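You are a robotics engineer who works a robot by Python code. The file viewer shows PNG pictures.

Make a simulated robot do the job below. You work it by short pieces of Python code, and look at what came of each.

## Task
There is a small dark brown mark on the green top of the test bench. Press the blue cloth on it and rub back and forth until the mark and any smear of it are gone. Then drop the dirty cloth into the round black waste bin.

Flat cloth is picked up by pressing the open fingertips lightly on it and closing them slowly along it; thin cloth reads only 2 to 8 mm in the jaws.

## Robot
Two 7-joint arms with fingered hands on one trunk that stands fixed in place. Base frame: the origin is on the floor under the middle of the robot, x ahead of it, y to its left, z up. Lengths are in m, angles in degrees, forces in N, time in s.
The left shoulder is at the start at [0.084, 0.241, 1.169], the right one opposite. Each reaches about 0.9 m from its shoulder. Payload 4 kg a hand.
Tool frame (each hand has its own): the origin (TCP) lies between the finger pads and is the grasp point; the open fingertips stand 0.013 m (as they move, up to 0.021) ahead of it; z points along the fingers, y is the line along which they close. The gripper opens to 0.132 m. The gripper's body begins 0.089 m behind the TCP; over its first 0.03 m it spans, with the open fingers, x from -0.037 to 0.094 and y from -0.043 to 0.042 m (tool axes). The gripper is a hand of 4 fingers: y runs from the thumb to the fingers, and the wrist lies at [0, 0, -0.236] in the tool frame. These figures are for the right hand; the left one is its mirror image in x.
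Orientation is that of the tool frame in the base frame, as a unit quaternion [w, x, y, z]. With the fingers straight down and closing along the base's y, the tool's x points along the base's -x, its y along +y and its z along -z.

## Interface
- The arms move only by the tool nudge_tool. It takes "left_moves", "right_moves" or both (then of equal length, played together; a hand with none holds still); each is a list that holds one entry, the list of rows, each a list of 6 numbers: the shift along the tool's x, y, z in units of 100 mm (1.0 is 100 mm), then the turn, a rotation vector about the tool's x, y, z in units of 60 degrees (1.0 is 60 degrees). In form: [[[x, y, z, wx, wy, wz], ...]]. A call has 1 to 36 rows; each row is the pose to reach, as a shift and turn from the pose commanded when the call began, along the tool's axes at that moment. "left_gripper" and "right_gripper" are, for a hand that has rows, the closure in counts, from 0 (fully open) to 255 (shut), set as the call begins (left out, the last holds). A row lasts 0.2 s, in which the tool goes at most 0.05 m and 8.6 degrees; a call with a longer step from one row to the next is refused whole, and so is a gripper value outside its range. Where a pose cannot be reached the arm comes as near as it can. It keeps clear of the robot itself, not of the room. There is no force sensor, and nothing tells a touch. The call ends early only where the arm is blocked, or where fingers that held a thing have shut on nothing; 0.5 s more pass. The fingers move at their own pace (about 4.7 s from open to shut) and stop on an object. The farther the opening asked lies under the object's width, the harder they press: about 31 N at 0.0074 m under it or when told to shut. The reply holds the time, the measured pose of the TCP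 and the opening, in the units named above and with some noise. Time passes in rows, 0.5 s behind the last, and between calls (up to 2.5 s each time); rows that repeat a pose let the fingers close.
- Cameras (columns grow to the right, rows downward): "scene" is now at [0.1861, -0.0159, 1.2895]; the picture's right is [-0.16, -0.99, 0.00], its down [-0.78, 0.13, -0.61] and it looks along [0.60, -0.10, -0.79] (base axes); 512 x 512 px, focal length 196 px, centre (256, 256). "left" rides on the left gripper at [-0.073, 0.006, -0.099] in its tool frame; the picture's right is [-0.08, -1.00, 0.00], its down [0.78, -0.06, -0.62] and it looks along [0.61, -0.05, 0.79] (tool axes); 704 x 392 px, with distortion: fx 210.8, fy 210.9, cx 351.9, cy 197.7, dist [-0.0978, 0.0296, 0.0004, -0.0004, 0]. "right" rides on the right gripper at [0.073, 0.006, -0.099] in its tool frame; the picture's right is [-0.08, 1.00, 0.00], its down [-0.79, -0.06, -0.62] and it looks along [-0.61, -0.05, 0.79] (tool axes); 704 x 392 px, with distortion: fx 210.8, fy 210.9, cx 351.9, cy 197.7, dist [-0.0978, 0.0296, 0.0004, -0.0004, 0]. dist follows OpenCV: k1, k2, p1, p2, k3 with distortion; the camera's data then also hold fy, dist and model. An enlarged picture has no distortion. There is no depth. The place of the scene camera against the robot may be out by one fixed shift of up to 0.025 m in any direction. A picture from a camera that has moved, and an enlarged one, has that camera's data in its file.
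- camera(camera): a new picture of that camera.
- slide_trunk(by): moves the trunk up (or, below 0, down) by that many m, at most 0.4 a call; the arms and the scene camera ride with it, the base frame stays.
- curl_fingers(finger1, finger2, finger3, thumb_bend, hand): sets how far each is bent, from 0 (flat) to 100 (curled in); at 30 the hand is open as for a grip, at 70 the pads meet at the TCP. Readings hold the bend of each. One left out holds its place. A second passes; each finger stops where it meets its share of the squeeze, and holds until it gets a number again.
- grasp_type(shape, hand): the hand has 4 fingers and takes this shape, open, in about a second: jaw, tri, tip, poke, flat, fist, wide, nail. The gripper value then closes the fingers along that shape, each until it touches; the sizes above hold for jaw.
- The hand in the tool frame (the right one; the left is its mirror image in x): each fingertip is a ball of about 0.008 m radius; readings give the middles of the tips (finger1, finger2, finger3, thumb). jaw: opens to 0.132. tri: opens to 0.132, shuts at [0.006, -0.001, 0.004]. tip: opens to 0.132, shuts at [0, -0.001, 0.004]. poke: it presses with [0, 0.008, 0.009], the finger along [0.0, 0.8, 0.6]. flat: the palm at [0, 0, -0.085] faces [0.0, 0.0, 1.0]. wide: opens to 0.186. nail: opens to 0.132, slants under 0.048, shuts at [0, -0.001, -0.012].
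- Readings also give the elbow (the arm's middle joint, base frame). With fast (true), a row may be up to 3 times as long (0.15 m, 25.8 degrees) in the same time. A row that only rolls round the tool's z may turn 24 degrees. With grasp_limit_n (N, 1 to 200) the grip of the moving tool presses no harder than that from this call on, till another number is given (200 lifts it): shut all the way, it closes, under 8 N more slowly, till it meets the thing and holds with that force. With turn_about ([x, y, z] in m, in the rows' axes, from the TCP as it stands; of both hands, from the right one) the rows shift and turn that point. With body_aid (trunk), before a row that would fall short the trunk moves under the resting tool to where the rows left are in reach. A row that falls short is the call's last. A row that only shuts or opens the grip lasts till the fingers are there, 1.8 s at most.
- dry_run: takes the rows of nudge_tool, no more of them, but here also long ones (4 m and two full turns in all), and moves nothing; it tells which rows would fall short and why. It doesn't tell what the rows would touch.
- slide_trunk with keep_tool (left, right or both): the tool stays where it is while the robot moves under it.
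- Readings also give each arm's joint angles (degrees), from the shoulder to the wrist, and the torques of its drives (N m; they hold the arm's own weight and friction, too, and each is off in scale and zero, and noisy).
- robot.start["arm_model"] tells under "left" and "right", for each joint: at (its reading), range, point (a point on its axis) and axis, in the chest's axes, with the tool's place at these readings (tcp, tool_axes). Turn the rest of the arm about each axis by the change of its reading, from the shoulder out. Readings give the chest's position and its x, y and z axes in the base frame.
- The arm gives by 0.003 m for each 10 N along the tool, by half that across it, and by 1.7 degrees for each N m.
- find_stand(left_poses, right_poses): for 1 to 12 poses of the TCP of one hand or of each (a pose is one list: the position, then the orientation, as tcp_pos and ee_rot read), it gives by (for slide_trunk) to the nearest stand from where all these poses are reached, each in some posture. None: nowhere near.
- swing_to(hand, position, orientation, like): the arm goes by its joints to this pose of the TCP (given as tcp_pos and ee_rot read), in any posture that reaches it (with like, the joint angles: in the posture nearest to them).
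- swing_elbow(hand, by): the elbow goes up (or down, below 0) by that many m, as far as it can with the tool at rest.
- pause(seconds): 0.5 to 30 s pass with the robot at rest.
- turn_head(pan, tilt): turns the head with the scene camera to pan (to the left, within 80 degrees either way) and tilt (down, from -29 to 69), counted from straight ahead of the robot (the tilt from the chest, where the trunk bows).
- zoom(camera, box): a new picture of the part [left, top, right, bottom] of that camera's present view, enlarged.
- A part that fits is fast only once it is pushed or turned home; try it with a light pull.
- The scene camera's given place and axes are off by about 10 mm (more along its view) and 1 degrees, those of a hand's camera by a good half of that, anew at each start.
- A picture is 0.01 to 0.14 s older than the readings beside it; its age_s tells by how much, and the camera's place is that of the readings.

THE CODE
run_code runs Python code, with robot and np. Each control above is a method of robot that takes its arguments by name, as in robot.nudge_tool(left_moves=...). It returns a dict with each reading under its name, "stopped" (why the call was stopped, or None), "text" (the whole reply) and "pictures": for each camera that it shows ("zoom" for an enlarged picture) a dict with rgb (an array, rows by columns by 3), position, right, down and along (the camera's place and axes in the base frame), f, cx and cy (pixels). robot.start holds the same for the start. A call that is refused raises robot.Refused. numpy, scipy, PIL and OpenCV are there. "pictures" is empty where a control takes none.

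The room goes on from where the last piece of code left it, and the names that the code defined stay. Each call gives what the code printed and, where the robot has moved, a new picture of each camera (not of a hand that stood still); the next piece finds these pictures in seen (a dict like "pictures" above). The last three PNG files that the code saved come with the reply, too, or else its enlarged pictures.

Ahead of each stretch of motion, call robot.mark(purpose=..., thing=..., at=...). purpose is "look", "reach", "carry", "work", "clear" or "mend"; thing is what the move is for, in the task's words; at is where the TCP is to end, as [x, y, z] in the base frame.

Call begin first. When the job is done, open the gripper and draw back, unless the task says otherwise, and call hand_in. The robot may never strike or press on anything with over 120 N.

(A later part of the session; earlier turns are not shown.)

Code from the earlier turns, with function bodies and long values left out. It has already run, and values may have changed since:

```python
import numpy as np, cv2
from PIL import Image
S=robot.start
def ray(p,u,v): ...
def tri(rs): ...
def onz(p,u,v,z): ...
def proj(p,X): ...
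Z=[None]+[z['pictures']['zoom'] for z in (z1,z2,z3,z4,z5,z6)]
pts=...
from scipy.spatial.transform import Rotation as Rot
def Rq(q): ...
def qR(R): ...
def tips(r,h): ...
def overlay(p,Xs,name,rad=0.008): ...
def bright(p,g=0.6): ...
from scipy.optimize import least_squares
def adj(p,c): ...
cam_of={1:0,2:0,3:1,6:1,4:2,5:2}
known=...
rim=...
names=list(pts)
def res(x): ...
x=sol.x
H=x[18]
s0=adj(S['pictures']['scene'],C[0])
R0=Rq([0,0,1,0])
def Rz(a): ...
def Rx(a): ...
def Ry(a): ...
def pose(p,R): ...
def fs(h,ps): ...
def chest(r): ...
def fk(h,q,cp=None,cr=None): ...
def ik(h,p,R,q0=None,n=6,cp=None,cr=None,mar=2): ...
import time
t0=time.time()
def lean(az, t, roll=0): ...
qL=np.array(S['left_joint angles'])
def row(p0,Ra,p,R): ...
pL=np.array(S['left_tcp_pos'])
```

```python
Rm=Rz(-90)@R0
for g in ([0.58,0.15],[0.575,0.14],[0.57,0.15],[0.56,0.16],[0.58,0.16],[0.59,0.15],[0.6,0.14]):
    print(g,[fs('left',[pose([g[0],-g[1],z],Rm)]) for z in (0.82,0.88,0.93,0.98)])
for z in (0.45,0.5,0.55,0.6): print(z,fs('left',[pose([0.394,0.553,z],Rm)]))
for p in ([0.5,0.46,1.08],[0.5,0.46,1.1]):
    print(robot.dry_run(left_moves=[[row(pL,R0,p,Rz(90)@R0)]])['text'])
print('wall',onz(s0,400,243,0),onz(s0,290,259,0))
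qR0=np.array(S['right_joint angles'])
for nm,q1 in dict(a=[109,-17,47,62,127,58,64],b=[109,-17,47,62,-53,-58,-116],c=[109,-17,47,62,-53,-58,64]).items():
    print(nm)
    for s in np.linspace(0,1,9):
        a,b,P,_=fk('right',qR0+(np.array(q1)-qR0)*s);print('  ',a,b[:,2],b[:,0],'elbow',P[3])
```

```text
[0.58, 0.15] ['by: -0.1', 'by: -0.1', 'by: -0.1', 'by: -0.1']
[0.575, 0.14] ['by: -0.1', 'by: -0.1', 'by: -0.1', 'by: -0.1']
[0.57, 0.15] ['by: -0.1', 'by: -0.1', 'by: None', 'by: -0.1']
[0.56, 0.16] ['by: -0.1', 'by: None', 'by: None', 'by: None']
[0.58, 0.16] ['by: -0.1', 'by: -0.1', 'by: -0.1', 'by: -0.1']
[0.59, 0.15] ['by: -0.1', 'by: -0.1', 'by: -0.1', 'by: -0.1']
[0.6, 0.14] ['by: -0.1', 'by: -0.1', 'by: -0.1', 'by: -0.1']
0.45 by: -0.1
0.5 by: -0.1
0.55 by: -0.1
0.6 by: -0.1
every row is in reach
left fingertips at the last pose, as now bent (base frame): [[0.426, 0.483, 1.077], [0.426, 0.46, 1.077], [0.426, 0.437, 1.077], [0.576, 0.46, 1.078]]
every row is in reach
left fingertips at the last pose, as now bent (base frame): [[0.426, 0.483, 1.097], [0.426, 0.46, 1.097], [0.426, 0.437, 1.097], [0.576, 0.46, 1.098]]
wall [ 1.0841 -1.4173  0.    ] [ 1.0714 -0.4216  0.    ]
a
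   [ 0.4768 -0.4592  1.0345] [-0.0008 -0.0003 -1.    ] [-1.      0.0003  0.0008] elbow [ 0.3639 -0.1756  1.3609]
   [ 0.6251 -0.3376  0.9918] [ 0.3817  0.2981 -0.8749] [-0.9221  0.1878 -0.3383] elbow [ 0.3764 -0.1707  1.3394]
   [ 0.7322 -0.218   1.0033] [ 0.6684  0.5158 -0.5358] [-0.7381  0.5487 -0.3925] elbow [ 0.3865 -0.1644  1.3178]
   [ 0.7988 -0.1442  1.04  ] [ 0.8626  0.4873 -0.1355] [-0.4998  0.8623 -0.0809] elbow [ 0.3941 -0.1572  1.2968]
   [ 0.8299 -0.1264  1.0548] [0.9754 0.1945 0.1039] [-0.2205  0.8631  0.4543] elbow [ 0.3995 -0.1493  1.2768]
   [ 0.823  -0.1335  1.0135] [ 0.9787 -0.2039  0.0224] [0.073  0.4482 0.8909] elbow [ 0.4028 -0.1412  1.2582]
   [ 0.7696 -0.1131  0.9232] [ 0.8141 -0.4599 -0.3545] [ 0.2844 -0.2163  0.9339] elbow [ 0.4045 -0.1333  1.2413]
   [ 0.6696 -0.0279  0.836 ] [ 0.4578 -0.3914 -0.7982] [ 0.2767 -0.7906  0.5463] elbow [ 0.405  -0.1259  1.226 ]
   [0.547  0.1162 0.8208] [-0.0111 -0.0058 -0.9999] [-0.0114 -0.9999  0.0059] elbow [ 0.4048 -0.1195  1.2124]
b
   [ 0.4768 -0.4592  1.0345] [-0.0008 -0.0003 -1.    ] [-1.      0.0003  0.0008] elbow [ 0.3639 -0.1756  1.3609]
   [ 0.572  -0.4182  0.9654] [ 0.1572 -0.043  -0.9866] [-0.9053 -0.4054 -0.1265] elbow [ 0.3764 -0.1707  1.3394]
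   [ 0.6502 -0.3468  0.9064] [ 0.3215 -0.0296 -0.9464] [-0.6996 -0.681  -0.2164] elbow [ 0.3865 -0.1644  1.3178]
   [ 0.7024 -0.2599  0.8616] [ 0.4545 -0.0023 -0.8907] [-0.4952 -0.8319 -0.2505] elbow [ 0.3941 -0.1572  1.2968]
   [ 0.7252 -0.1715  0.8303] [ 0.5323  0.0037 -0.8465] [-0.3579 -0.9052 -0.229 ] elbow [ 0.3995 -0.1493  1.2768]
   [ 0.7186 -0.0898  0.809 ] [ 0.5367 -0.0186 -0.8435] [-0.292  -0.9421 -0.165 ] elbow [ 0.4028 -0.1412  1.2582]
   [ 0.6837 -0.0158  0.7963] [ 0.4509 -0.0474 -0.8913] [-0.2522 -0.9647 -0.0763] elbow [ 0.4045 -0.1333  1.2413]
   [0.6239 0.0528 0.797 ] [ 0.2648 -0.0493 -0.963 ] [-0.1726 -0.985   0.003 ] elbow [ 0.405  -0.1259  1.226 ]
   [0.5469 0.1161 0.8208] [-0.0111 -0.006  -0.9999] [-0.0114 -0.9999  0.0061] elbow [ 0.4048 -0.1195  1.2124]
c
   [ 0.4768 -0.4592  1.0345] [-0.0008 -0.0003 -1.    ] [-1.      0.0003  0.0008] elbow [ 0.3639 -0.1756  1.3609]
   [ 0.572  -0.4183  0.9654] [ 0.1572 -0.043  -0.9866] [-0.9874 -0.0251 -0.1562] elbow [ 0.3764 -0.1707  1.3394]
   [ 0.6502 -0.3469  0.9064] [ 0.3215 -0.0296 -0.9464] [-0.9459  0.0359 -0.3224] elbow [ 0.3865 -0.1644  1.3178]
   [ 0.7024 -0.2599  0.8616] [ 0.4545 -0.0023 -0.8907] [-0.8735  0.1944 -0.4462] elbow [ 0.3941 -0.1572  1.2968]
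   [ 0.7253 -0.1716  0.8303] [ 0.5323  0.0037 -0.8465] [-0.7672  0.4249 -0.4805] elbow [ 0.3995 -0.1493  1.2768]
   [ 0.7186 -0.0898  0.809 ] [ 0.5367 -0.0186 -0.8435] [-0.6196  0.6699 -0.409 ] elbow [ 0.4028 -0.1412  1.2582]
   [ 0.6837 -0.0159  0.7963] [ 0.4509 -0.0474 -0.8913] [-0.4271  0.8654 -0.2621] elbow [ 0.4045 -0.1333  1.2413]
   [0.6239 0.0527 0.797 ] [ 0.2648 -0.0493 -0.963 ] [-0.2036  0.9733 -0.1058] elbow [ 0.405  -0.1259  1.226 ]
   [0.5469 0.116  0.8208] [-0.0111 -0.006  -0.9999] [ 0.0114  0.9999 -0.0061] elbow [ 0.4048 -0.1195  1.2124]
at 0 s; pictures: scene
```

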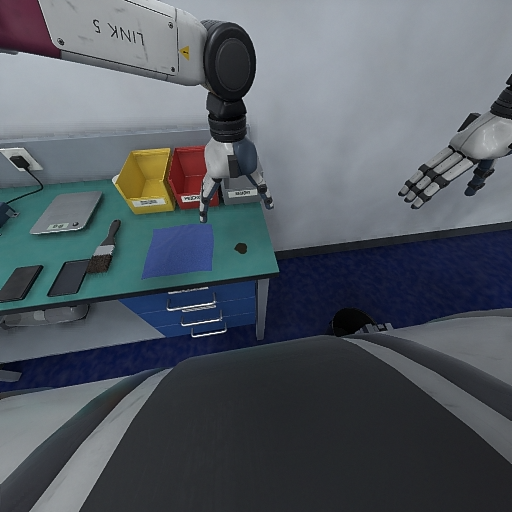

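```python
from scipy.spatial.transform import Slerp
cmd={h:(np.array(S[h+'_tcp_pos']),Rq(S[h+'_ee_rot'])) for h in('left','right')}
def line(a,b,n=None,v=0.04,w=7.5):
    ang=np.degrees(Rot.from_matrix(a[1].T@b[1]).magnitude());d=np.linalg.norm(np.array(b[0])-a[0])
    if n is None: n=max(2,int(np.ceil(1.5*max(d/v,ang/w))))
    sl=Slerp([0,1],Rot.from_matrix([a[1],b[1]]))
    out=[]
    for i in range(1,n+1):
        t=i/n;s=min(1,3*t*t-2*t**3);out.append((np.array(a[0])+(np.array(b[0])-a[0])*s,sl(s).as_matrix()))
    return out
def rows(h,ps): return [[row(cmd[h][0],cmd[h][1],p,R) for p,R in ps]]
def show(r,h):
    print('t',r['time_s'],'stopped',r['stopped'])
    for k in('tcp_pos','ee_rot','width','bend','fingertips','joint angles','joint torques','elbow'):
        if h+'_'+k in r: print('  ',k,r[h+'_'+k])
    print('  chest',r.get('chest position'))
def go(h,ps,grip=None,**kw):
    a={h+'_moves':rows(h,ps)}
    if grip is not None:a[h+'_gripper']=grip
    r=robot.nudge_tool(**a,**kw);cmd[h]=(np.array(ps[-1][0]),ps[-1][1]);show(r,h);print('  cmd',cmd[h][0]);return r
pk=[0.52,0.46,1.09]
robot.mark(purpose='clear',thing='left hand away from the mark and the blue cloth',at=pk)
r1=go('left',line(cmd['left'],(pk,Rz(90)@R0),v=0.047,w=8.4))
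print(r1['pictures'].keys())
```

```text
t 3.8 stopped None
   tcp_pos [0.5196, 0.4587, 1.0916]
   ee_rot [0.0, 0.708, -0.706, 0.0]
   width 0.1319
   bend [30.0, 30.0, 30.0, 30.0]
   fingertips [[-0.0229, 0.074, 0.0045], [0.0005, 0.0741, 0.0046], [0.0231, 0.074, 0.0047], [-0.0003, -0.0757, 0.0037]]
   joint angles [152.5, 60.5, 40.2, 89.2, 113.8, 91.5, 18.0]
   joint torques [11.13, -10.42, 7.63, -2.77, -0.41, 0.14, 0.21]
   elbow [0.2091, 0.5306, 1.308]
  chest [0.0654, 0.0002, 1.1716]
  cmd [0.52 0.46 1.09]
dict_keys([])
at 4 s; pictures: scene, left
```

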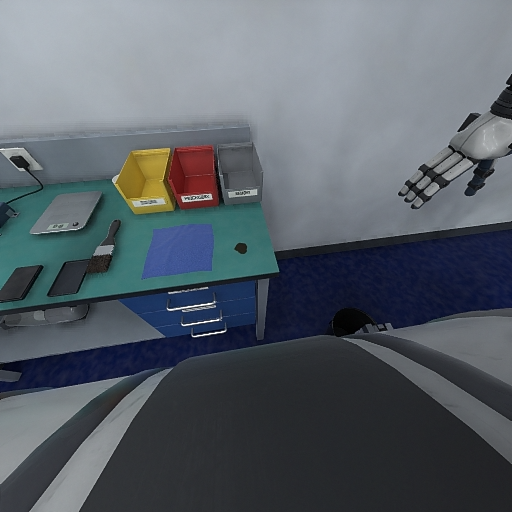

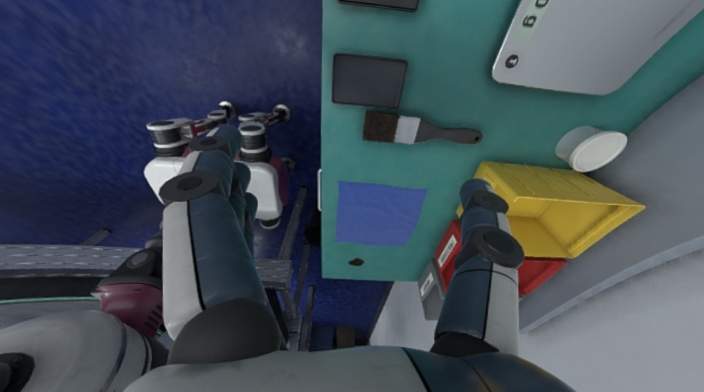

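```python
zf=robot.zoom(camera='left',box=[280,170,490,290])['pictures']['zoom']
print({a:(b if a!='rgb' else b.shape) for a,b in zf.items()})
zg=robot.zoom(camera='scene',box=[130,130,290,290])['pictures']['zoom']
L1=seen['left']
for j,k in enumerate(names): print(k,proj(zf,np.r_[x[19:29].reshape(-1,2)[j],H]))
```

```text
{'position': array([0.5126, 0.5313, 1.1905]), 'right': array([0.9968, 0.081 , 0.0011]), 'down': array([ 0.063 , -0.7839,  0.6177]), 'along': array([ 0.0509, -0.6156, -0.7865]), 'f': 651.4, 'cx': 240.5, 'cy': 89.3, 'age_s': 0.028, 'rgb': (390, 704, 3)}
corner [146.3133 343.7936]
mark [255.8229 292.8148]
clothNR [184.8835 226.0042]
clothNL [198.6407  39.1055]
clothFR [407.1596 240.6838]
at 4 s; pictures: 239_zoom.png, 240_zoom.png
```

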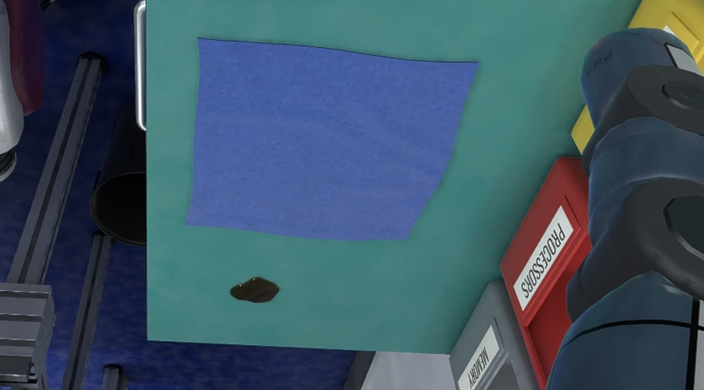

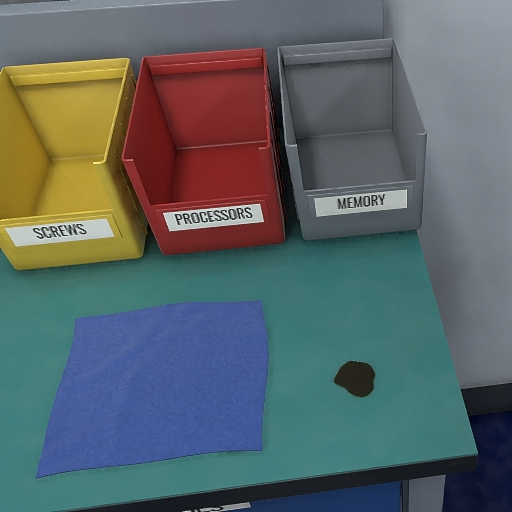

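```python
def adjc(p,c):
    B=np.array([p['right'],p['down'],p['along']]).T
    return adj(p,np.r_[B@c[:3],B@c[3:]])
obs={k:[(cam_of[i],Z[i],(u,v)) for i,u,v in vs] for k,vs in pts.items()}
obs['clothFL']=[(0,Z[1],(76,191))]
for k,u in dict(corner=(147.5,340.5),mark=(255,290),clothNR=(186.5,224),clothNL=(198,38),clothFR=(407.5,238.5),clothFL=(478.5,62)).items(): obs[k].append((1,zf,u))
def bundle():
    nm=list(obs)
    def res(x):
        C=x[:18].reshape(3,6);h=x[18];b=x[19:23];P=x[23:].reshape(-1,2)
        r=[]
        for i in range(3):
            r+=list(C[i,:3]/(0.014 if i==0 else 0.004))+list(C[i,3:]/np.radians(0.7 if i==0 else 0.4))
        for j,k in enumerate(nm):
            X=np.r_[P[j],h+(0.002 if 'cloth' in k else 0)]
            for c,p,u in obs[k]: r+=list((proj(adjc(p,C[c]),X)-u)/1.5)
        for c,p,X,u in known:
            o,d=ray(adjc(p,C[c]),*u);r+=list(np.cross(X-o,d)/0.003)
        for c,p,u in rim:
            X=onz(adjc(p,C[c]),*u,b[2]);r.append((np.linalg.norm(X[:2]-b[:2])-b[3])/0.004)
        return np.array(r)
    x0=np.r_[np.zeros(18),0.82,0.39,-0.55,0.26,0.12,np.array([onz(obs[k][0][1],*obs[k][0][2],0.82)[:2] for k in nm]).ravel()]
    s=least_squares(res,x0);x=s.x;sd=np.sqrt(np.diag(np.linalg.inv(s.jac.T@s.jac)))
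    C=x[:18].reshape(3,6);print(C[:,:3],np.degrees(C[:,3:]));print('h',x[18],sd[18]);print(dict(zip(nm,x[23:].reshape(-1,2))));print('bin',x[19:23],sd[19:23],s.cost)
    return C,x[18]
C,H=bundle()
zh=robot.zoom(camera='left',box=[0,150,400,372])['pictures']['zoom']
Image.fromarray(bright(zh)['rgb']).save('a.png')
Image.fromarray(bright(S['pictures']['left'])['rgb']).resize((1408,784)).save('b.png')
for u in [(520,140),(632,150),(425,135)]: print(onz(adjc(S['pictures']['left'],C[1]),*u,0))
for u in [(222,8),(40,20)]: print(onz(adjc(S['pictures']['right'],C[2]),*u,0))
```

```text
[[-0.0173  0.0103 -0.0153]
 [-0.004   0.0035 -0.0002]
 [ 0.0013  0.      0.0061]] [[-0.0583 -0.1141 -0.0465]
 [-0.1592  0.2063 -0.1178]
 [-0.483   0.1178 -0.2761]]
h 0.8174816712907054 0.0018039464626185954
{'corner': array([ 0.4656, -0.1106]), 'mark': array([ 0.571 , -0.0115]), 'clothNR': array([0.5001, 0.081 ]), 'clothNL': array([0.5024, 0.2767]), 'clothFR': array([0.6979, 0.0776]), 'clothFL': array([0.7003, 0.2733])}
bin [ 0.3975 -0.555   0.2615  0.1211] [0.003  0.0046 0.0086 0.0015] 11.617214831355108
[ 0.234  -1.0101  0.    ]
[ 0.2361 -1.742   0.    ]
[ 0.2022 -0.4376  0.    ]
[ 0.2516 -0.9879  0.    ]
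[ 0.2668 -1.7453  0.    ]
at 4 s; pictures: a.png, b.png
```

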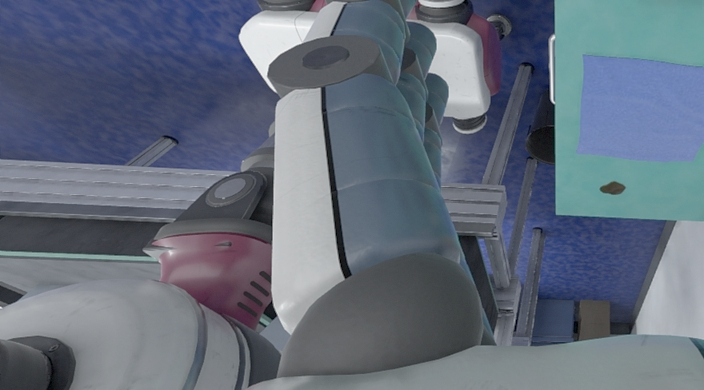

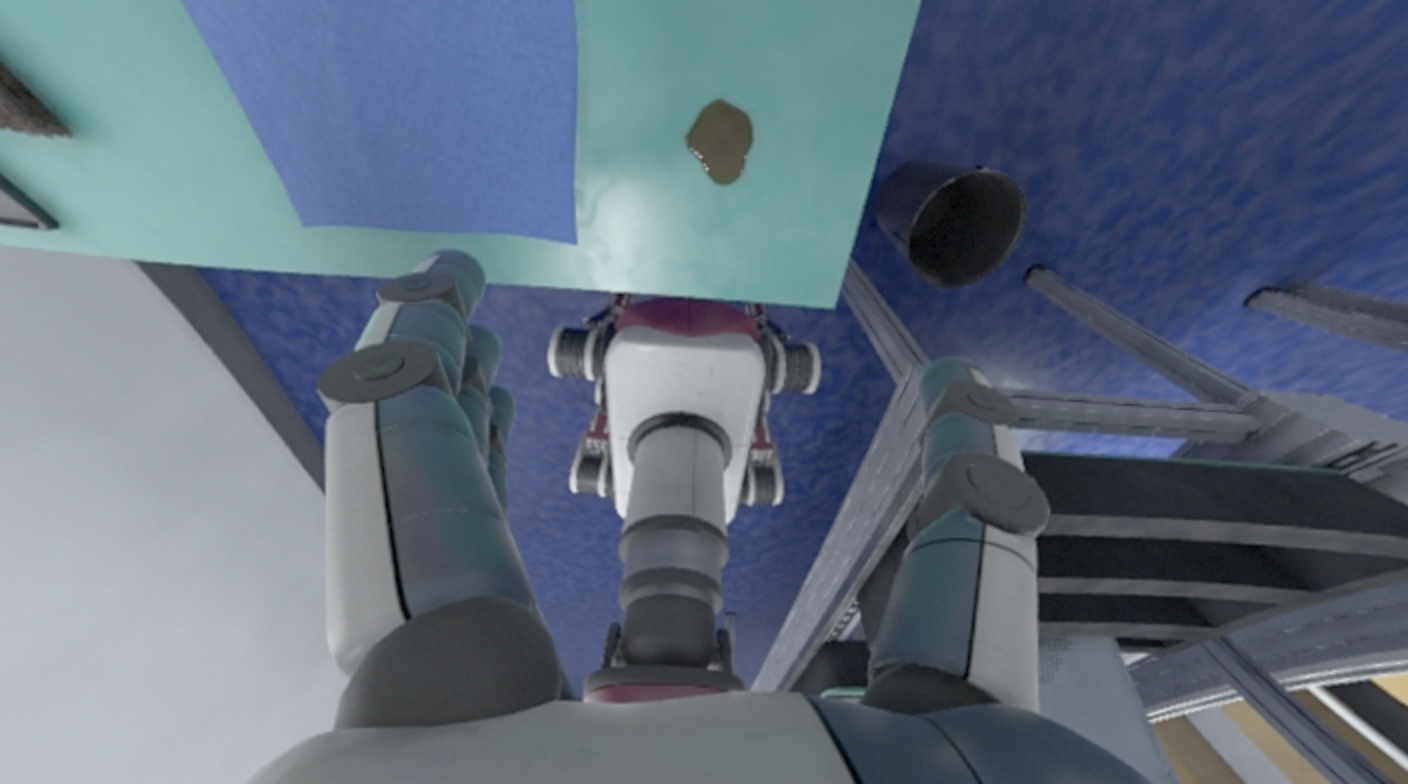

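```python
print('conveyor rail',tri([ray(adjc(Z[2],C[0]),280,275),ray(adjc(zf,C[1]),51,287)]))
for tp in ([0.56,0.08,1.05],[0.56,0.05,1.05],[0.56,0.10,1.03]):
    e,q1=ik('right',np.array(tp),Rm,q0=np.array([130,-12,50,65,-60,-80,55.]),n=1,mar=6);print(tp,e,q1)
    for s in np.linspace(0,1,7):
        a,b,P,_=fk('right',qR0+(np.array(q1)-qR0)*s);print('  ',a,b[:,2],'elbow',P[3])
    print(robot.dry_run(left_moves=rows('left',[([0.55,0,1.05],Rz(90)@R0),([tp[0],-tp[1],tp[2]],Rz(90)@R0)]))['text'])
```

```text
conveyor rail (array([ 0.3104, -0.3923,  0.5933]), [0.032, 0.032])
[0.56, 0.08, 1.05] 2.5686292375392473e-09 [132.9579  -8.34    54.5321  66.6336 -39.6993 -74.3508  55.884 ]
   [ 0.4768 -0.4592  1.0345] [-0.0008 -0.0003 -1.    ] elbow [ 0.3639 -0.1756  1.3609]
   [ 0.6173 -0.4034  0.973 ] [ 0.3091 -0.0453 -0.9499] elbow [ 0.3695 -0.1767  1.3528]
   [ 0.7217 -0.3078  0.9512] [ 0.5612 -0.0474 -0.8263] elbow [ 0.3732 -0.1754  1.3465]
   [ 0.7683 -0.2067  0.9545] [ 0.6711 -0.0924 -0.7355] elbow [ 0.3749 -0.1726  1.3428]
   [ 0.7526 -0.1095  0.9643] [ 0.6116 -0.149  -0.777 ] elbow [ 0.3746 -0.1694  1.342 ]
   [ 0.6786 -0.0101  0.9864] [ 0.3783 -0.1209 -0.9177] elbow [ 0.3726 -0.1671  1.3442]
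   [0.56 0.08 1.05] [ 0. -0. -1.] elbow [ 0.3694 -0.1668  1.3492]
every row is in reach
left fingertips at the last pose, as now bent (base frame): [[0.486, -0.058, 1.047], [0.486, -0.081, 1.046], [0.486, -0.104, 1.046], [0.636, -0.08, 1.047]]
[0.56, 0.05, 1.05] 1.0974517843968248e-09 [134.7146  -4.0663  53.227   72.2396 -40.0169 -72.3428  55.2039]
   [ 0.4768 -0.4592  1.0345] [-0.0008 -0.0003 -1.    ] elbow [ 0.3639 -0.1756  1.3609]
   [ 0.6091 -0.4086  0.9714] [ 0.3004 -0.0385 -0.953 ] elbow [ 0.3692 -0.181   1.3548]
   [ 0.7082 -0.3224  0.947 ] [ 0.542  -0.0481 -0.839 ] elbow [ 0.3726 -0.184   1.3505]
   [ 0.7538 -0.2297  0.9479] [ 0.6446 -0.0986 -0.7581] elbow [ 0.374  -0.1855  1.3486]
   [ 0.7407 -0.1373  0.9578] [ 0.5823 -0.1523 -0.7985] elbow [ 0.3736 -0.1867  1.3497]
   [ 0.672  -0.0397  0.9831] [ 0.3565 -0.1202 -0.9265] elbow [ 0.3714 -0.1886  1.3537]
   [0.56 0.05 1.05] [ 0. -0. -1.] elbow [ 0.3678 -0.1925  1.3602]
every row is in reach
left fingertips at the last pose, as now bent (base frame): [[0.486, -0.028, 1.047], [0.486, -0.051, 1.047], [0.486, -0.074, 1.046], [0.636, -0.05, 1.048]]
[0.56, 0.1, 1.03] 2.132989153630564e-09 [130.4649 -11.5151  54.184   63.7671 -40.0803 -73.4807  56.6583]
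   [ 0.4768 -0.4592  1.0345] [-0.0008 -0.0003 -1.    ] elbow [ 0.3639 -0.1756  1.3609]
   [ 0.6201 -0.3999  0.9721] [ 0.3069 -0.0475 -0.9505] elbow [ 0.3704 -0.1736  1.3504]
   [ 0.7258 -0.2984  0.948 ] [ 0.5609 -0.0421 -0.8268] elbow [ 0.3747 -0.1692  1.3416]
   [ 0.7724 -0.1914  0.9486] [ 0.6757 -0.0787 -0.7329] elbow [ 0.3769 -0.1634  1.3353]
   [ 0.7559 -0.0911  0.955 ] [ 0.6218 -0.1353 -0.7713] elbow [ 0.3771 -0.1572  1.3319]
   [0.6803 0.0091 0.9721] [ 0.3885 -0.115  -0.9142] elbow [ 0.3757 -0.1518  1.3316]
   [0.56 0.1  1.03] [ 0. -0. -1.] elbow [ 0.3732 -0.1484  1.3341]
every row is in reach
left fingertips at the last pose, as now bent (base frame): [[0.486, -0.077, 1.026], [0.486, -0.1, 1.026], [0.486, -0.123, 1.026], [0.636, -0.1, 1.027]]
at 4 s; pictures: scene
```

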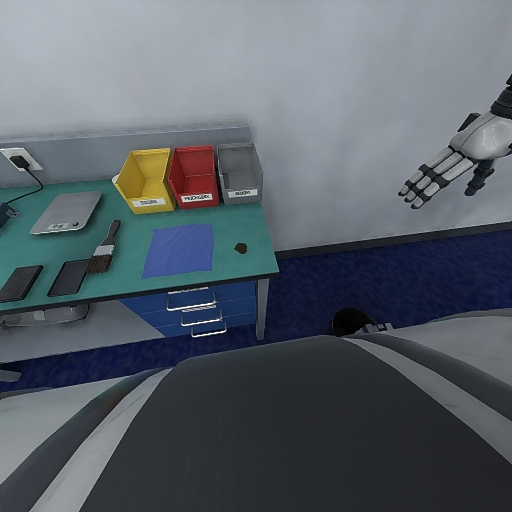

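```python
tp=[0.56,0.10,1.06]
e,q1=ik('right',np.array(tp),Rm,q0=np.array([125,-8,65,65,-55,-85,55.]),n=1,mar=6);print(e,q1)
robot.mark(purpose='reach',thing='blue cloth',at=[0.585,0.15,0.83])
try:
    r2=robot.swing_to(hand='right',position=tp,orientation=[float(v) for v in qR(Rm)],like=[float(v) for v in q1])
    cmd['right']=(np.array(tp),Rm);show(r2,'right')
except robot.Refused as ex: print('refused',ex)
```

```text
7.310239360015044e-07 [125.4876  -7.7861  68.0868  61.5337 -53.3026 -83.0793  61.5232]
t 8.7 stopped None
   tcp_pos [0.5594, 0.1002, 1.0611]
   ee_rot [-0.001, 0.706, 0.708, 0.003]
   width 0.1319
   bend [30.0, 30.0, 30.0, 30.0]
   fingertips [[0.0224, 0.0735, 0.0044], [-0.001, 0.0738, 0.0049], [-0.0232, 0.0736, 0.0053], [0.0006, -0.0748, 0.0046]]
   joint angles [123.7, -6.9, 71.7, 61.5, -57.2, -84.8, 62.6]
   joint torques [19.96, 1.52, 4.07, -5.45, 0.07, -0.14, 0.02]
   elbow [0.3911, -0.1719, 1.3082]
  chest [0.0646, -0.0012, 1.1695]
at 9 s; pictures: scene, right
```

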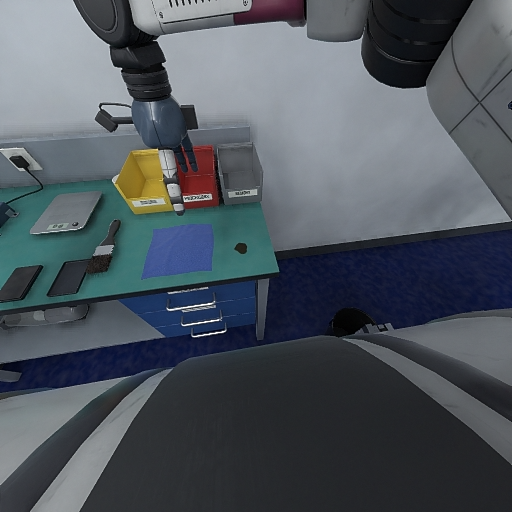

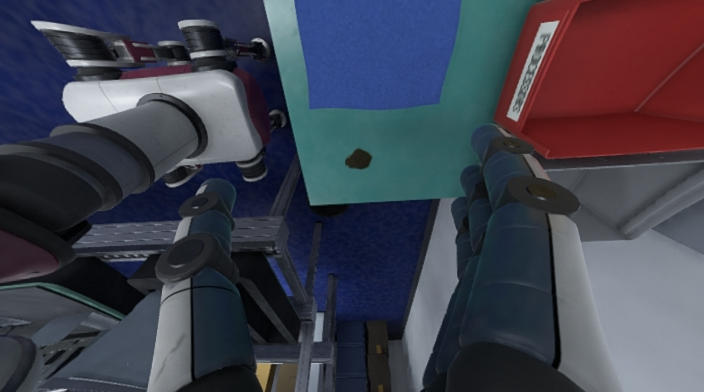

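```python
zi=robot.zoom(camera='right',box=[250,80,500,220])['pictures']['zoom']
zj=robot.zoom(camera='right',box=[200,190,420,380])['pictures']['zoom']
for g in ([0.57,0.13],[0.585,0.15],[0.59,0.16],[0.6,0.17]):
    print(g,robot.dry_run(right_moves=rows('right',[(g+[0.9],Rm),(g+[0.825],Rm)]))['text'])
print({k:proj(adjc(zi,C[2]),onz(adjc(obs[k][-1][1],C[1]),*obs[k][-1][2],H)) for k in obs})
```

```text
[0.57, 0.13] every row is in reach
right fingertips at the last pose, as now bent (base frame): [[0.644, 0.153, 0.82], [0.644, 0.13, 0.82], [0.644, 0.107, 0.82], [0.495, 0.13, 0.821]]
[0.585, 0.15] right hand would fall short: row 1, 2 (row 1: the arm would meet the robot's body; short by 0.032 m and 0.0 degrees; the last pose is in reach with the trunk moved by -0.1 m; with body_aid the robot looks for a place from which the rows are in reach)
right fingertips at the last pose, as now bent (base frame): [[0.659, 0.173, 0.82], [0.659, 0.15, 0.82], [0.659, 0.127, 0.82], [0.51, 0.15, 0.821]]
[0.59, 0.16] right hand would fall short: row 1, 2 (row 1: the arm would meet the robot's body; short by 0.054 m and 0.0 degrees; the last pose is in reach with the trunk moved by -0.15 m; with body_aid the robot looks for a place from which the rows are in reach)
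right fingertips at the last pose, as now bent (base frame): [[0.664, 0.183, 0.82], [0.664, 0.16, 0.82], [0.664, 0.137, 0.82], [0.515, 0.16, 0.821]]
[0.6, 0.17] right hand would fall short: row 1, 2 (row 1: the arm would meet the robot's body; short by 0.079 m and 0.0 degrees; the last pose is in reach with the trunk moved by -0.15 m; with body_aid the robot looks for a place from which the rows are in reach)
right fingertips at the last pose, as now bent (base frame): [[0.674, 0.193, 0.82], [0.674, 0.17, 0.82], [0.674, 0.147, 0.82], [0.525, 0.17, 0.821]]
{'corner': array([183.7707, 351.0001]), 'mark': array([307.8952, 233.7659]), 'clothNR': array([183.154 , 101.7462]), 'clothNL': array([  89.2821, -452.3148]), 'clothFR': array([523.7837,  83.2406]), 'clothFL': array([ 640.6382, -497.7274])}
at 9 s; pictures: scene, 248_zoom.png, 249_zoom.png
```

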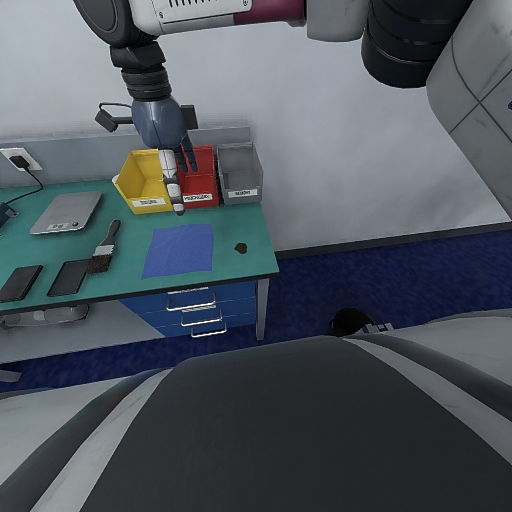

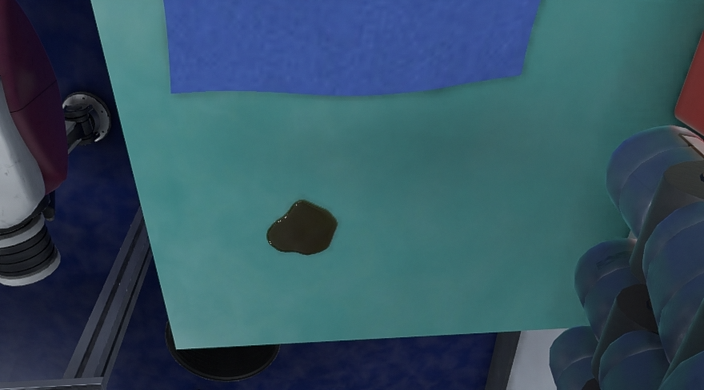

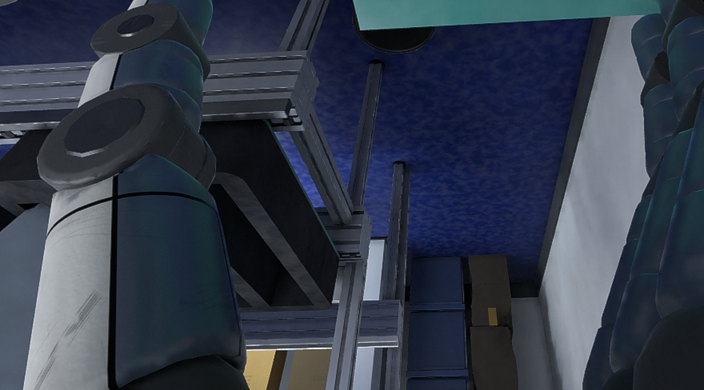

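```python
for k,u in dict(corner=(176,349),mark=(303.5,228),clothNR=(171,93.5),clothFR=(522,74)).items(): obs[k].append((2,zi,u))
C,H=bundle()
robot.mark(purpose='reach',thing='blue cloth',at=[0.59,0.155,0.83])
r3=robot.slide_trunk(by=-0.13);print(r3['text'])
```

```text
[[-0.0163  0.0123 -0.0157]
 [-0.0049  0.0038 -0.0005]
 [ 0.003   0.0005  0.0094]] [[ 0.1696 -0.3202 -0.1077]
 [-0.1353  0.2426 -0.2993]
 [-0.5319  0.4989 -0.3613]]
h 0.818682198430794 0.0013933557586546467
{'corner': array([ 0.466 , -0.1096]), 'mark': array([ 0.5709, -0.01  ]), 'clothNR': array([0.4995, 0.0821]), 'clothNL': array([0.5017, 0.2773]), 'clothFR': array([0.6977, 0.0798]), 'clothFL': array([0.6992, 0.2747])}
bin [ 0.4011 -0.5488  0.2684  0.1199] [0.0022 0.003  0.0071 0.0013] 16.330508424556562
time_s: 11.0
left_tcp_pos: [0.5191, 0.4597, 0.9642]
left_ee_rot: [-0.002, 0.708, -0.706, 0.001]
left_width: 0.132
left_shape: jaw
left_bend: [30.0, 30.0, 30.0, 30.0]
left_fingertips: [[-0.0229, 0.074, 0.0045], [0.0005, 0.0741, 0.0046], [0.0231, 0.074, 0.0047], [-0.0003, -0.0757, 0.0037]]
left_joint angles: [170.1, 79.4, 62.4, 107.2, 105.0, 108.6, 28.3]
left_joint torques: [6.83, -11.0, 7.45, -2.79, -0.42, 0.03, 0.1]
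left_elbow: [0.2436, 0.5766, 1.0903]
right_tcp_pos: [0.5592, 0.1, 0.9322]
right_ee_rot: [0.002, 0.707, 0.708, 0.0]
right_width: 0.1319
right_shape: jaw
right_bend: [30.0, 30.0, 30.0, 30.0]
right_fingertips: [[0.0224, 0.0735, 0.0044], [-0.001, 0.0738, 0.0049], [-0.0232, 0.0736, 0.0053], [0.0006, -0.0748, 0.0046]]
right_joint angles: [169.7, -10.6, 52.4, 83.8, -27.6, -65.5, 60.8]
right_joint torques: [15.72, 3.76, 2.23, -7.3, -0.08, -0.05, 0.0]
right_elbow: [0.4049, -0.1537, 1.2734]
trunk travel left (down, up): [-0.052, 0.299]
chest position: [0.1564, -0.0001, 1.0403]
chest axes: [[0.8714, 0.0001, -0.4905], [-0.0001, 1.0, 0.0001], [0.4905, -0.0001, 0.8714]]
head pan, tilt: [-9.3, 52.5]
at 11 s; pictures: scene, right, left
```

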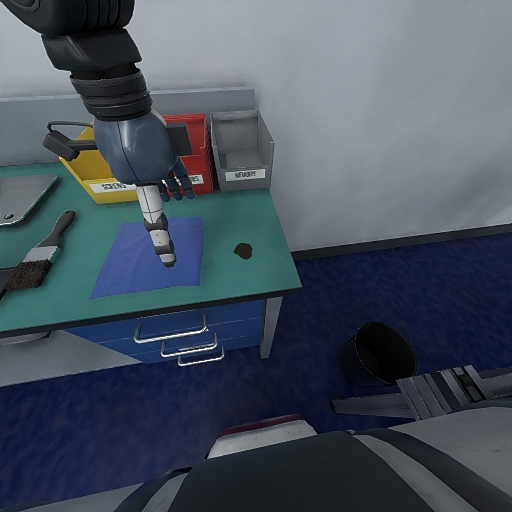

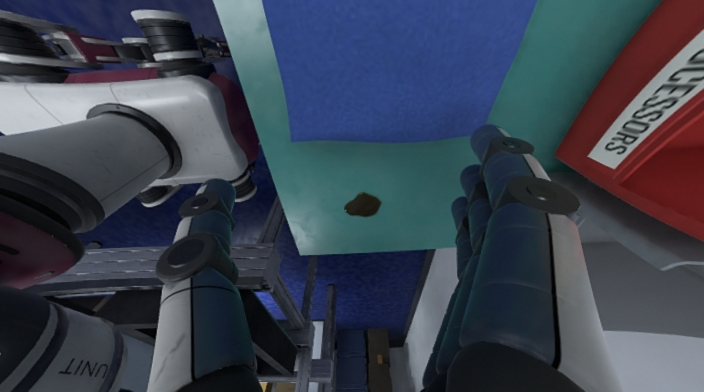

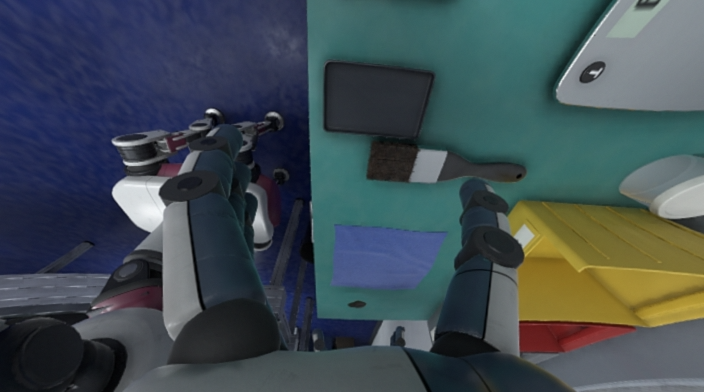

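```python
cmd['right']=(np.array([0.56,0.10,0.931]),Rm);cmd['left']=(np.array(r3['left_tcp_pos']),Rz(90)@R0)
CP,CR=chest(r3)
zk=robot.zoom(camera='right',box=[250,125,500,265])['pictures']['zoom']
zl=robot.zoom(camera='left',box=[280,210,490,330])['pictures']['zoom']
zm=robot.zoom(camera='scene',box=[322,280,502,460])['pictures']['zoom']
Image.fromarray(zk['rgb']).save('a.png');Image.fromarray(zl['rgb']).save('b.png');Image.fromarray(bright(zm)['rgb']).save('c.png')
for g in ([0.585,0.15],[0.59,0.16],[0.6,0.17],[0.6,0.178]):
    print(g,robot.dry_run(right_moves=rows('right',[(g+[0.87],Rm),(g+[0.825],Rm),(g+[0.9],Rm),([0.57,-0.01,0.92],Rm),([0.53,-0.01,0.83],Rm),([0.62,-0.01,0.83],Rm)]))['text'])
```

```text
[0.585, 0.15] every row is in reach
right fingertips at the last pose, as now bent (base frame): [[0.694, 0.013, 0.824], [0.694, -0.01, 0.824], [0.694, -0.033, 0.824], [0.545, -0.01, 0.825]]
[0.59, 0.16] every row is in reach
right fingertips at the last pose, as now bent (base frame): [[0.694, 0.013, 0.824], [0.694, -0.01, 0.824], [0.694, -0.033, 0.824], [0.545, -0.01, 0.825]]
[0.6, 0.17] every row is in reach
right fingertips at the last pose, as now bent (base frame): [[0.694, 0.013, 0.824], [0.694, -0.01, 0.824], [0.694, -0.033, 0.824], [0.545, -0.01, 0.825]]
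[0.6, 0.178] right hand would fall short: row 1, 2, 3 (row 1: the arm would meet the robot's body; short by 0.012 m and 0.0 degrees; another posture of the arm reaches the last pose; with body_aid the robot looks for a place from which the rows are in reach)
right fingertips at the last pose, as now bent (base frame): [[0.694, 0.013, 0.824], [0.694, -0.01, 0.824], [0.694, -0.033, 0.824], [0.545, -0.01, 0.825]]
at 11 s; pictures: scene, a.png, b.png, c.png
```

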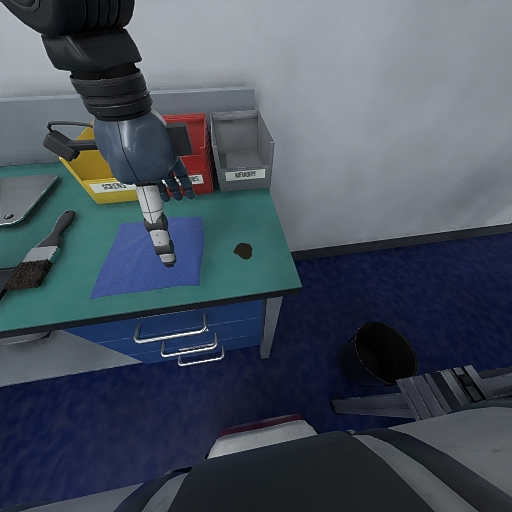

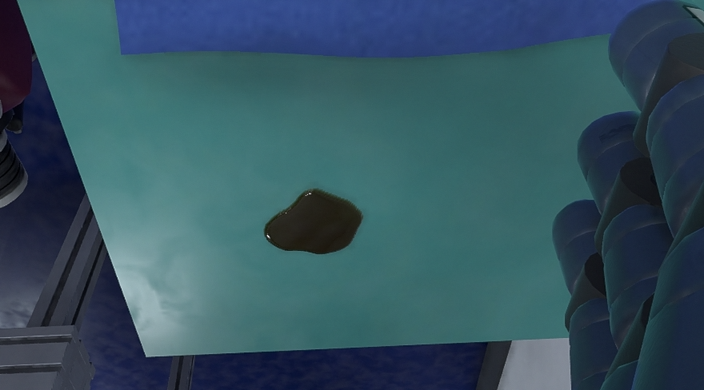

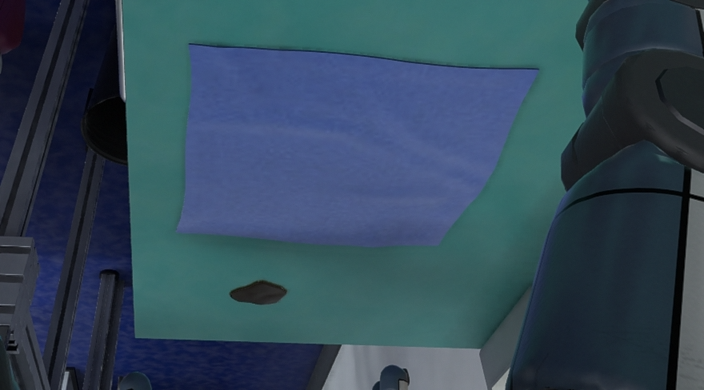

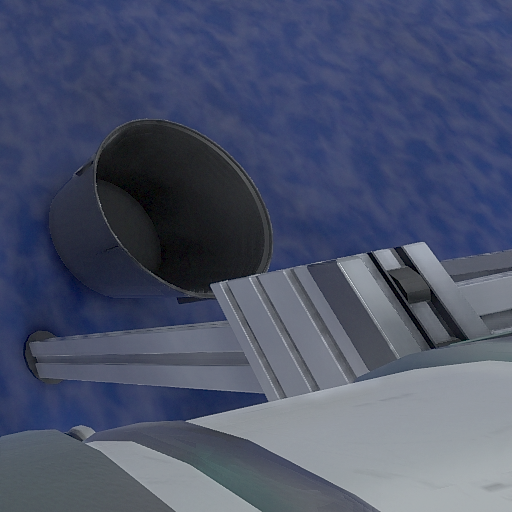

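```python
for k,u in dict(corner=(146,356),mark=(315,223),clothNR=(121,54)).items(): obs[k].append((2,zk,u))
for k,u in dict(corner=(135,337),mark=(259,292.5),clothNR=(177.5,233),clothNL=(189,43.5),clothFR=(438,245.5),clothFL=(539,69)).items(): obs[k].append((1,zl,u))
rim+=[(0,zm,u) for u in [(150,119),(108,138),(94,180),(108,228),(150,274),(200,295),(271,250),(258,190),(210,141)]]
C,H=bundle()
G=np.array([0.595,0.163])
def smooth(wps,n,Rs=None):
    # Bezier through control points with eased timing
    from math import comb
    W=np.array(wps,float);m=len(W)-1
    ts=np.linspace(0,1,400);B=sum(comb(m,i)*((1-ts)**(m-i)*ts**i)[:,None]*W[i] for i in range(m+1))
    L=np.r_[0,np.cumsum(np.linalg.norm(np.diff(B,axis=0),axis=1))];L/=L[-1]
    Rs=Rs or [cmd['right'][1]]*2;sl=Slerp([0,1],Rot.from_matrix(Rs));out=[]
    for i in range(1,n+1):
        t=i/n;s=min(1,3*t*t-2*t**3);out.append((np.array([np.interp(s,L,B[:,k]) for k in range(3)]),sl(s).as_matrix()))
    return out
robot.mark(purpose='reach',thing='blue cloth',at=[0.595,0.163,0.839])
r4=go('right',smooth([cmd['right'][0],[*G,0.90],[*G,H+0.030]],9),grip=88)
```

```text
[[-0.0151  0.0131 -0.0161]
 [-0.0041  0.0043 -0.0027]
 [ 0.0037 -0.0009  0.0108]] [[ 0.2713 -0.4104 -0.1507]
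 [-0.1084  0.2097 -0.2963]
 [-0.644   0.4897 -0.2972]]
h 0.817989431771537 0.0012390541536531983
{'corner': array([ 0.4665, -0.1101]), 'mark': array([ 0.5716, -0.0106]), 'clothNR': array([0.5002, 0.0818]), 'clothNL': array([0.5022, 0.2787]), 'clothFR': array([0.6983, 0.0796]), 'clothFL': array([0.7009, 0.2756])}
bin [ 0.4025 -0.5473  0.2722  0.119 ] [0.0019 0.0025 0.0054 0.001 ] 27.41086305110763
t 13.9 stopped None
   tcp_pos [0.5953, 0.1636, 0.8478]
   ee_rot [0.0, 0.707, 0.708, 0.0]
   width 0.0861
   bend [44.0, 44.0, 44.0, 44.0]
   fingertips [[0.0231, 0.0512, 0.0052], [0.0, 0.0511, 0.0053], [-0.0232, 0.0509, 0.0042], [-0.0002, -0.0533, 0.0035]]
   joint angles [140.1, -13.9, 71.7, 66.8, -61.9, -77.9, 74.3]
   joint torques [19.21, 1.92, 5.11, -3.98, -0.13, 0.03, 0.1]
   elbow [0.4805, -0.1299, 1.1358]
  chest [0.1584, -0.0006, 1.0399]
  cmd [0.595 0.163 0.848]
at 14 s; pictures: scene, right
```

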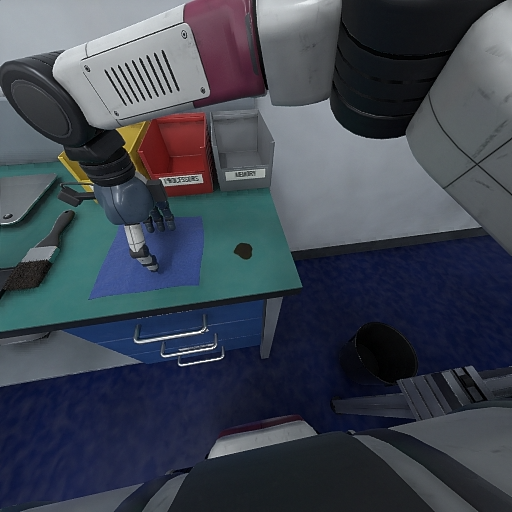

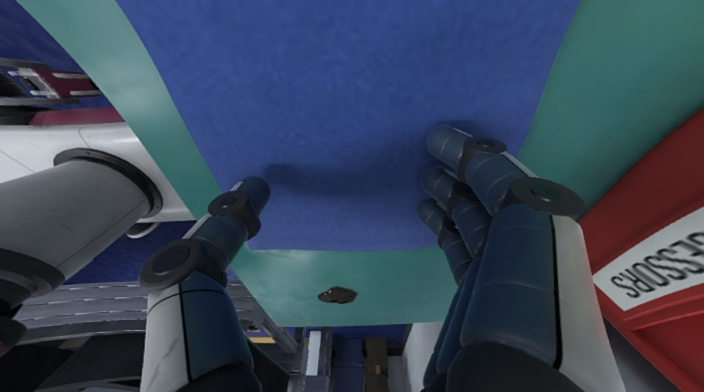

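```python
zn=robot.zoom(camera='left',box=[320,225,460,305])['pictures']['zoom']
T=tips(r4,'right');print(T)
overlay(adjc(bright(zn,0.8),C[1]),T,'a.png')
zo=robot.zoom(camera='scene',box=[85,190,215,320])['pictures']['zoom']
overlay(adjc(bright(zo,0.8),C[0]),T,'b.png')
```

```text
[[0.6465 0.1868 0.8426]
 [0.6464 0.1637 0.8425]
 [0.6462 0.1405 0.8436]
 [0.542  0.1633 0.8443]]
a.png [430.0931 219.8394]
a.png [415.9835 250.4844]
a.png [403.0672 281.7735]
a.png [170.0704 242.4708]
b.png [256.123  152.0579]
b.png [298.6198 147.6977]
b.png [340.1297 141.9302]
b.png [267.4851 295.1451]
at 14 s; pictures: a.png, b.png
```

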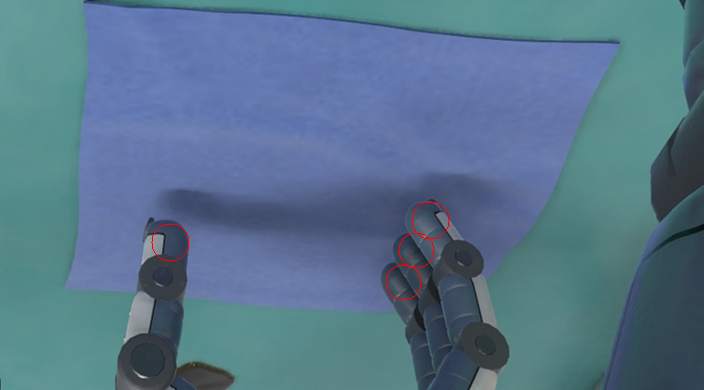

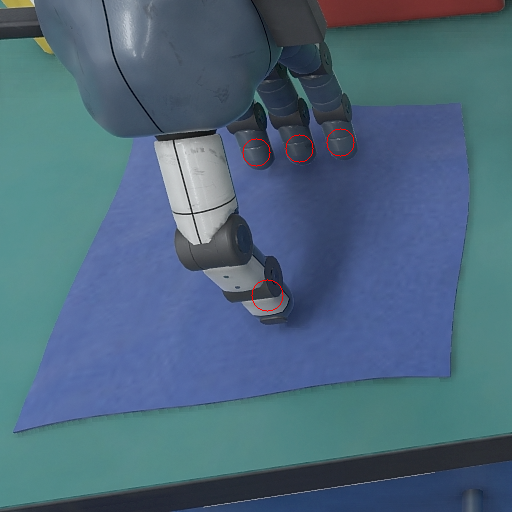

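```python
def force(ra,rb,h='right'):
    cp,cr=chest(rb);p,R,P,A=fk(h,rb[h+'_joint angles'],cp,cr)
    J=np.cross(A,p-P);dt=np.array(rb[h+'_joint torques'])-np.array(ra[h+'_joint torques'])
    return -np.linalg.lstsq(J,dt,rcond=None)[0]
robot.mark(purpose='reach',thing='blue cloth',at=[0.595,0.163,0.830])
r5=go('right',line(cmd['right'],([*G,0.830],Rm),n=5))
print(force(r4,r5))
```

```text
t 15.0 stopped None
   tcp_pos [0.596, 0.1618, 0.8336]
   ee_rot [0.002, 0.707, 0.707, 0.004]
   width 0.0856
   bend [44.0, 44.0, 44.0, 44.0]
   fingertips [[0.0231, 0.0512, 0.0052], [0.0, 0.0511, 0.0053], [-0.0232, 0.0509, 0.0042], [-0.0002, -0.0533, 0.0035]]
   joint angles [139.2, -14.1, 70.3, 67.3, -62.5, -76.1, 74.6]
   joint torques [14.4, 0.03, 1.7, -1.29, 0.03, 0.08, 0.16]
   elbow [0.4872, -0.1268, 1.1314]
  chest [0.1568, 0.0001, 1.0416]
  cmd [0.595 0.163 0.83 ]
[ 1.436   0.9484 11.5876]
at 15 s; pictures: scene, right
```

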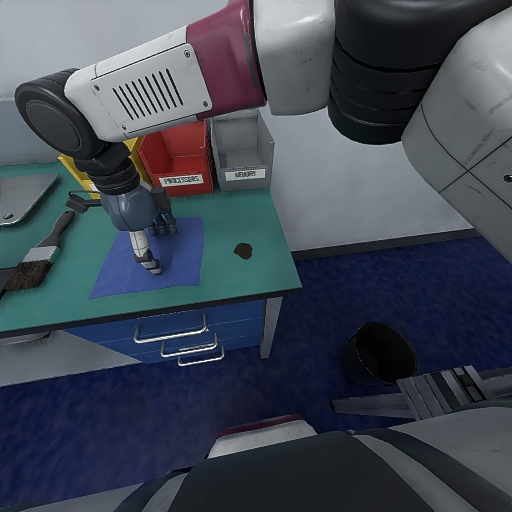

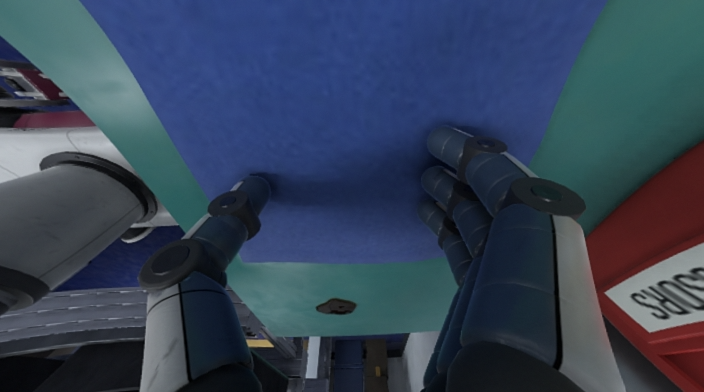

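```python
r6=go('right',[cmd['right']]*10,grip=255)
print(force(r4,r6))
zn=robot.zoom(camera='left',box=[320,225,460,305])['pictures']['zoom']
zo=robot.zoom(camera='scene',box=[85,190,215,320])['pictures']['zoom']
```

```text
t 19.1 stopped None
   tcp_pos [0.5955, 0.1619, 0.8339]
   ee_rot [0.002, 0.707, 0.707, 0.004]
   width 0.0035
   bend [77.0, 66.0, 77.0, 74.0]
   fingertips [[0.0233, -0.007, -0.0013], [0.0001, 0.0144, 0.0044], [-0.0231, -0.0047, -0.0008], [0.0001, -0.0004, -0.0024]]
   joint angles [139.3, -14.1, 70.4, 67.3, -62.4, -76.2, 74.7]
   joint torques [14.58, 0.46, 2.67, -1.79, -0.06, 0.22, 0.09]
   elbow [0.4872, -0.1268, 1.1314]
  chest [0.1569, 0.0, 1.0413]
  cmd [0.595 0.163 0.83 ]
[ 0.867   0.0003 10.3902]
at 19 s; pictures: scene, right, 272_zoom.png, 273_zoom.png
```

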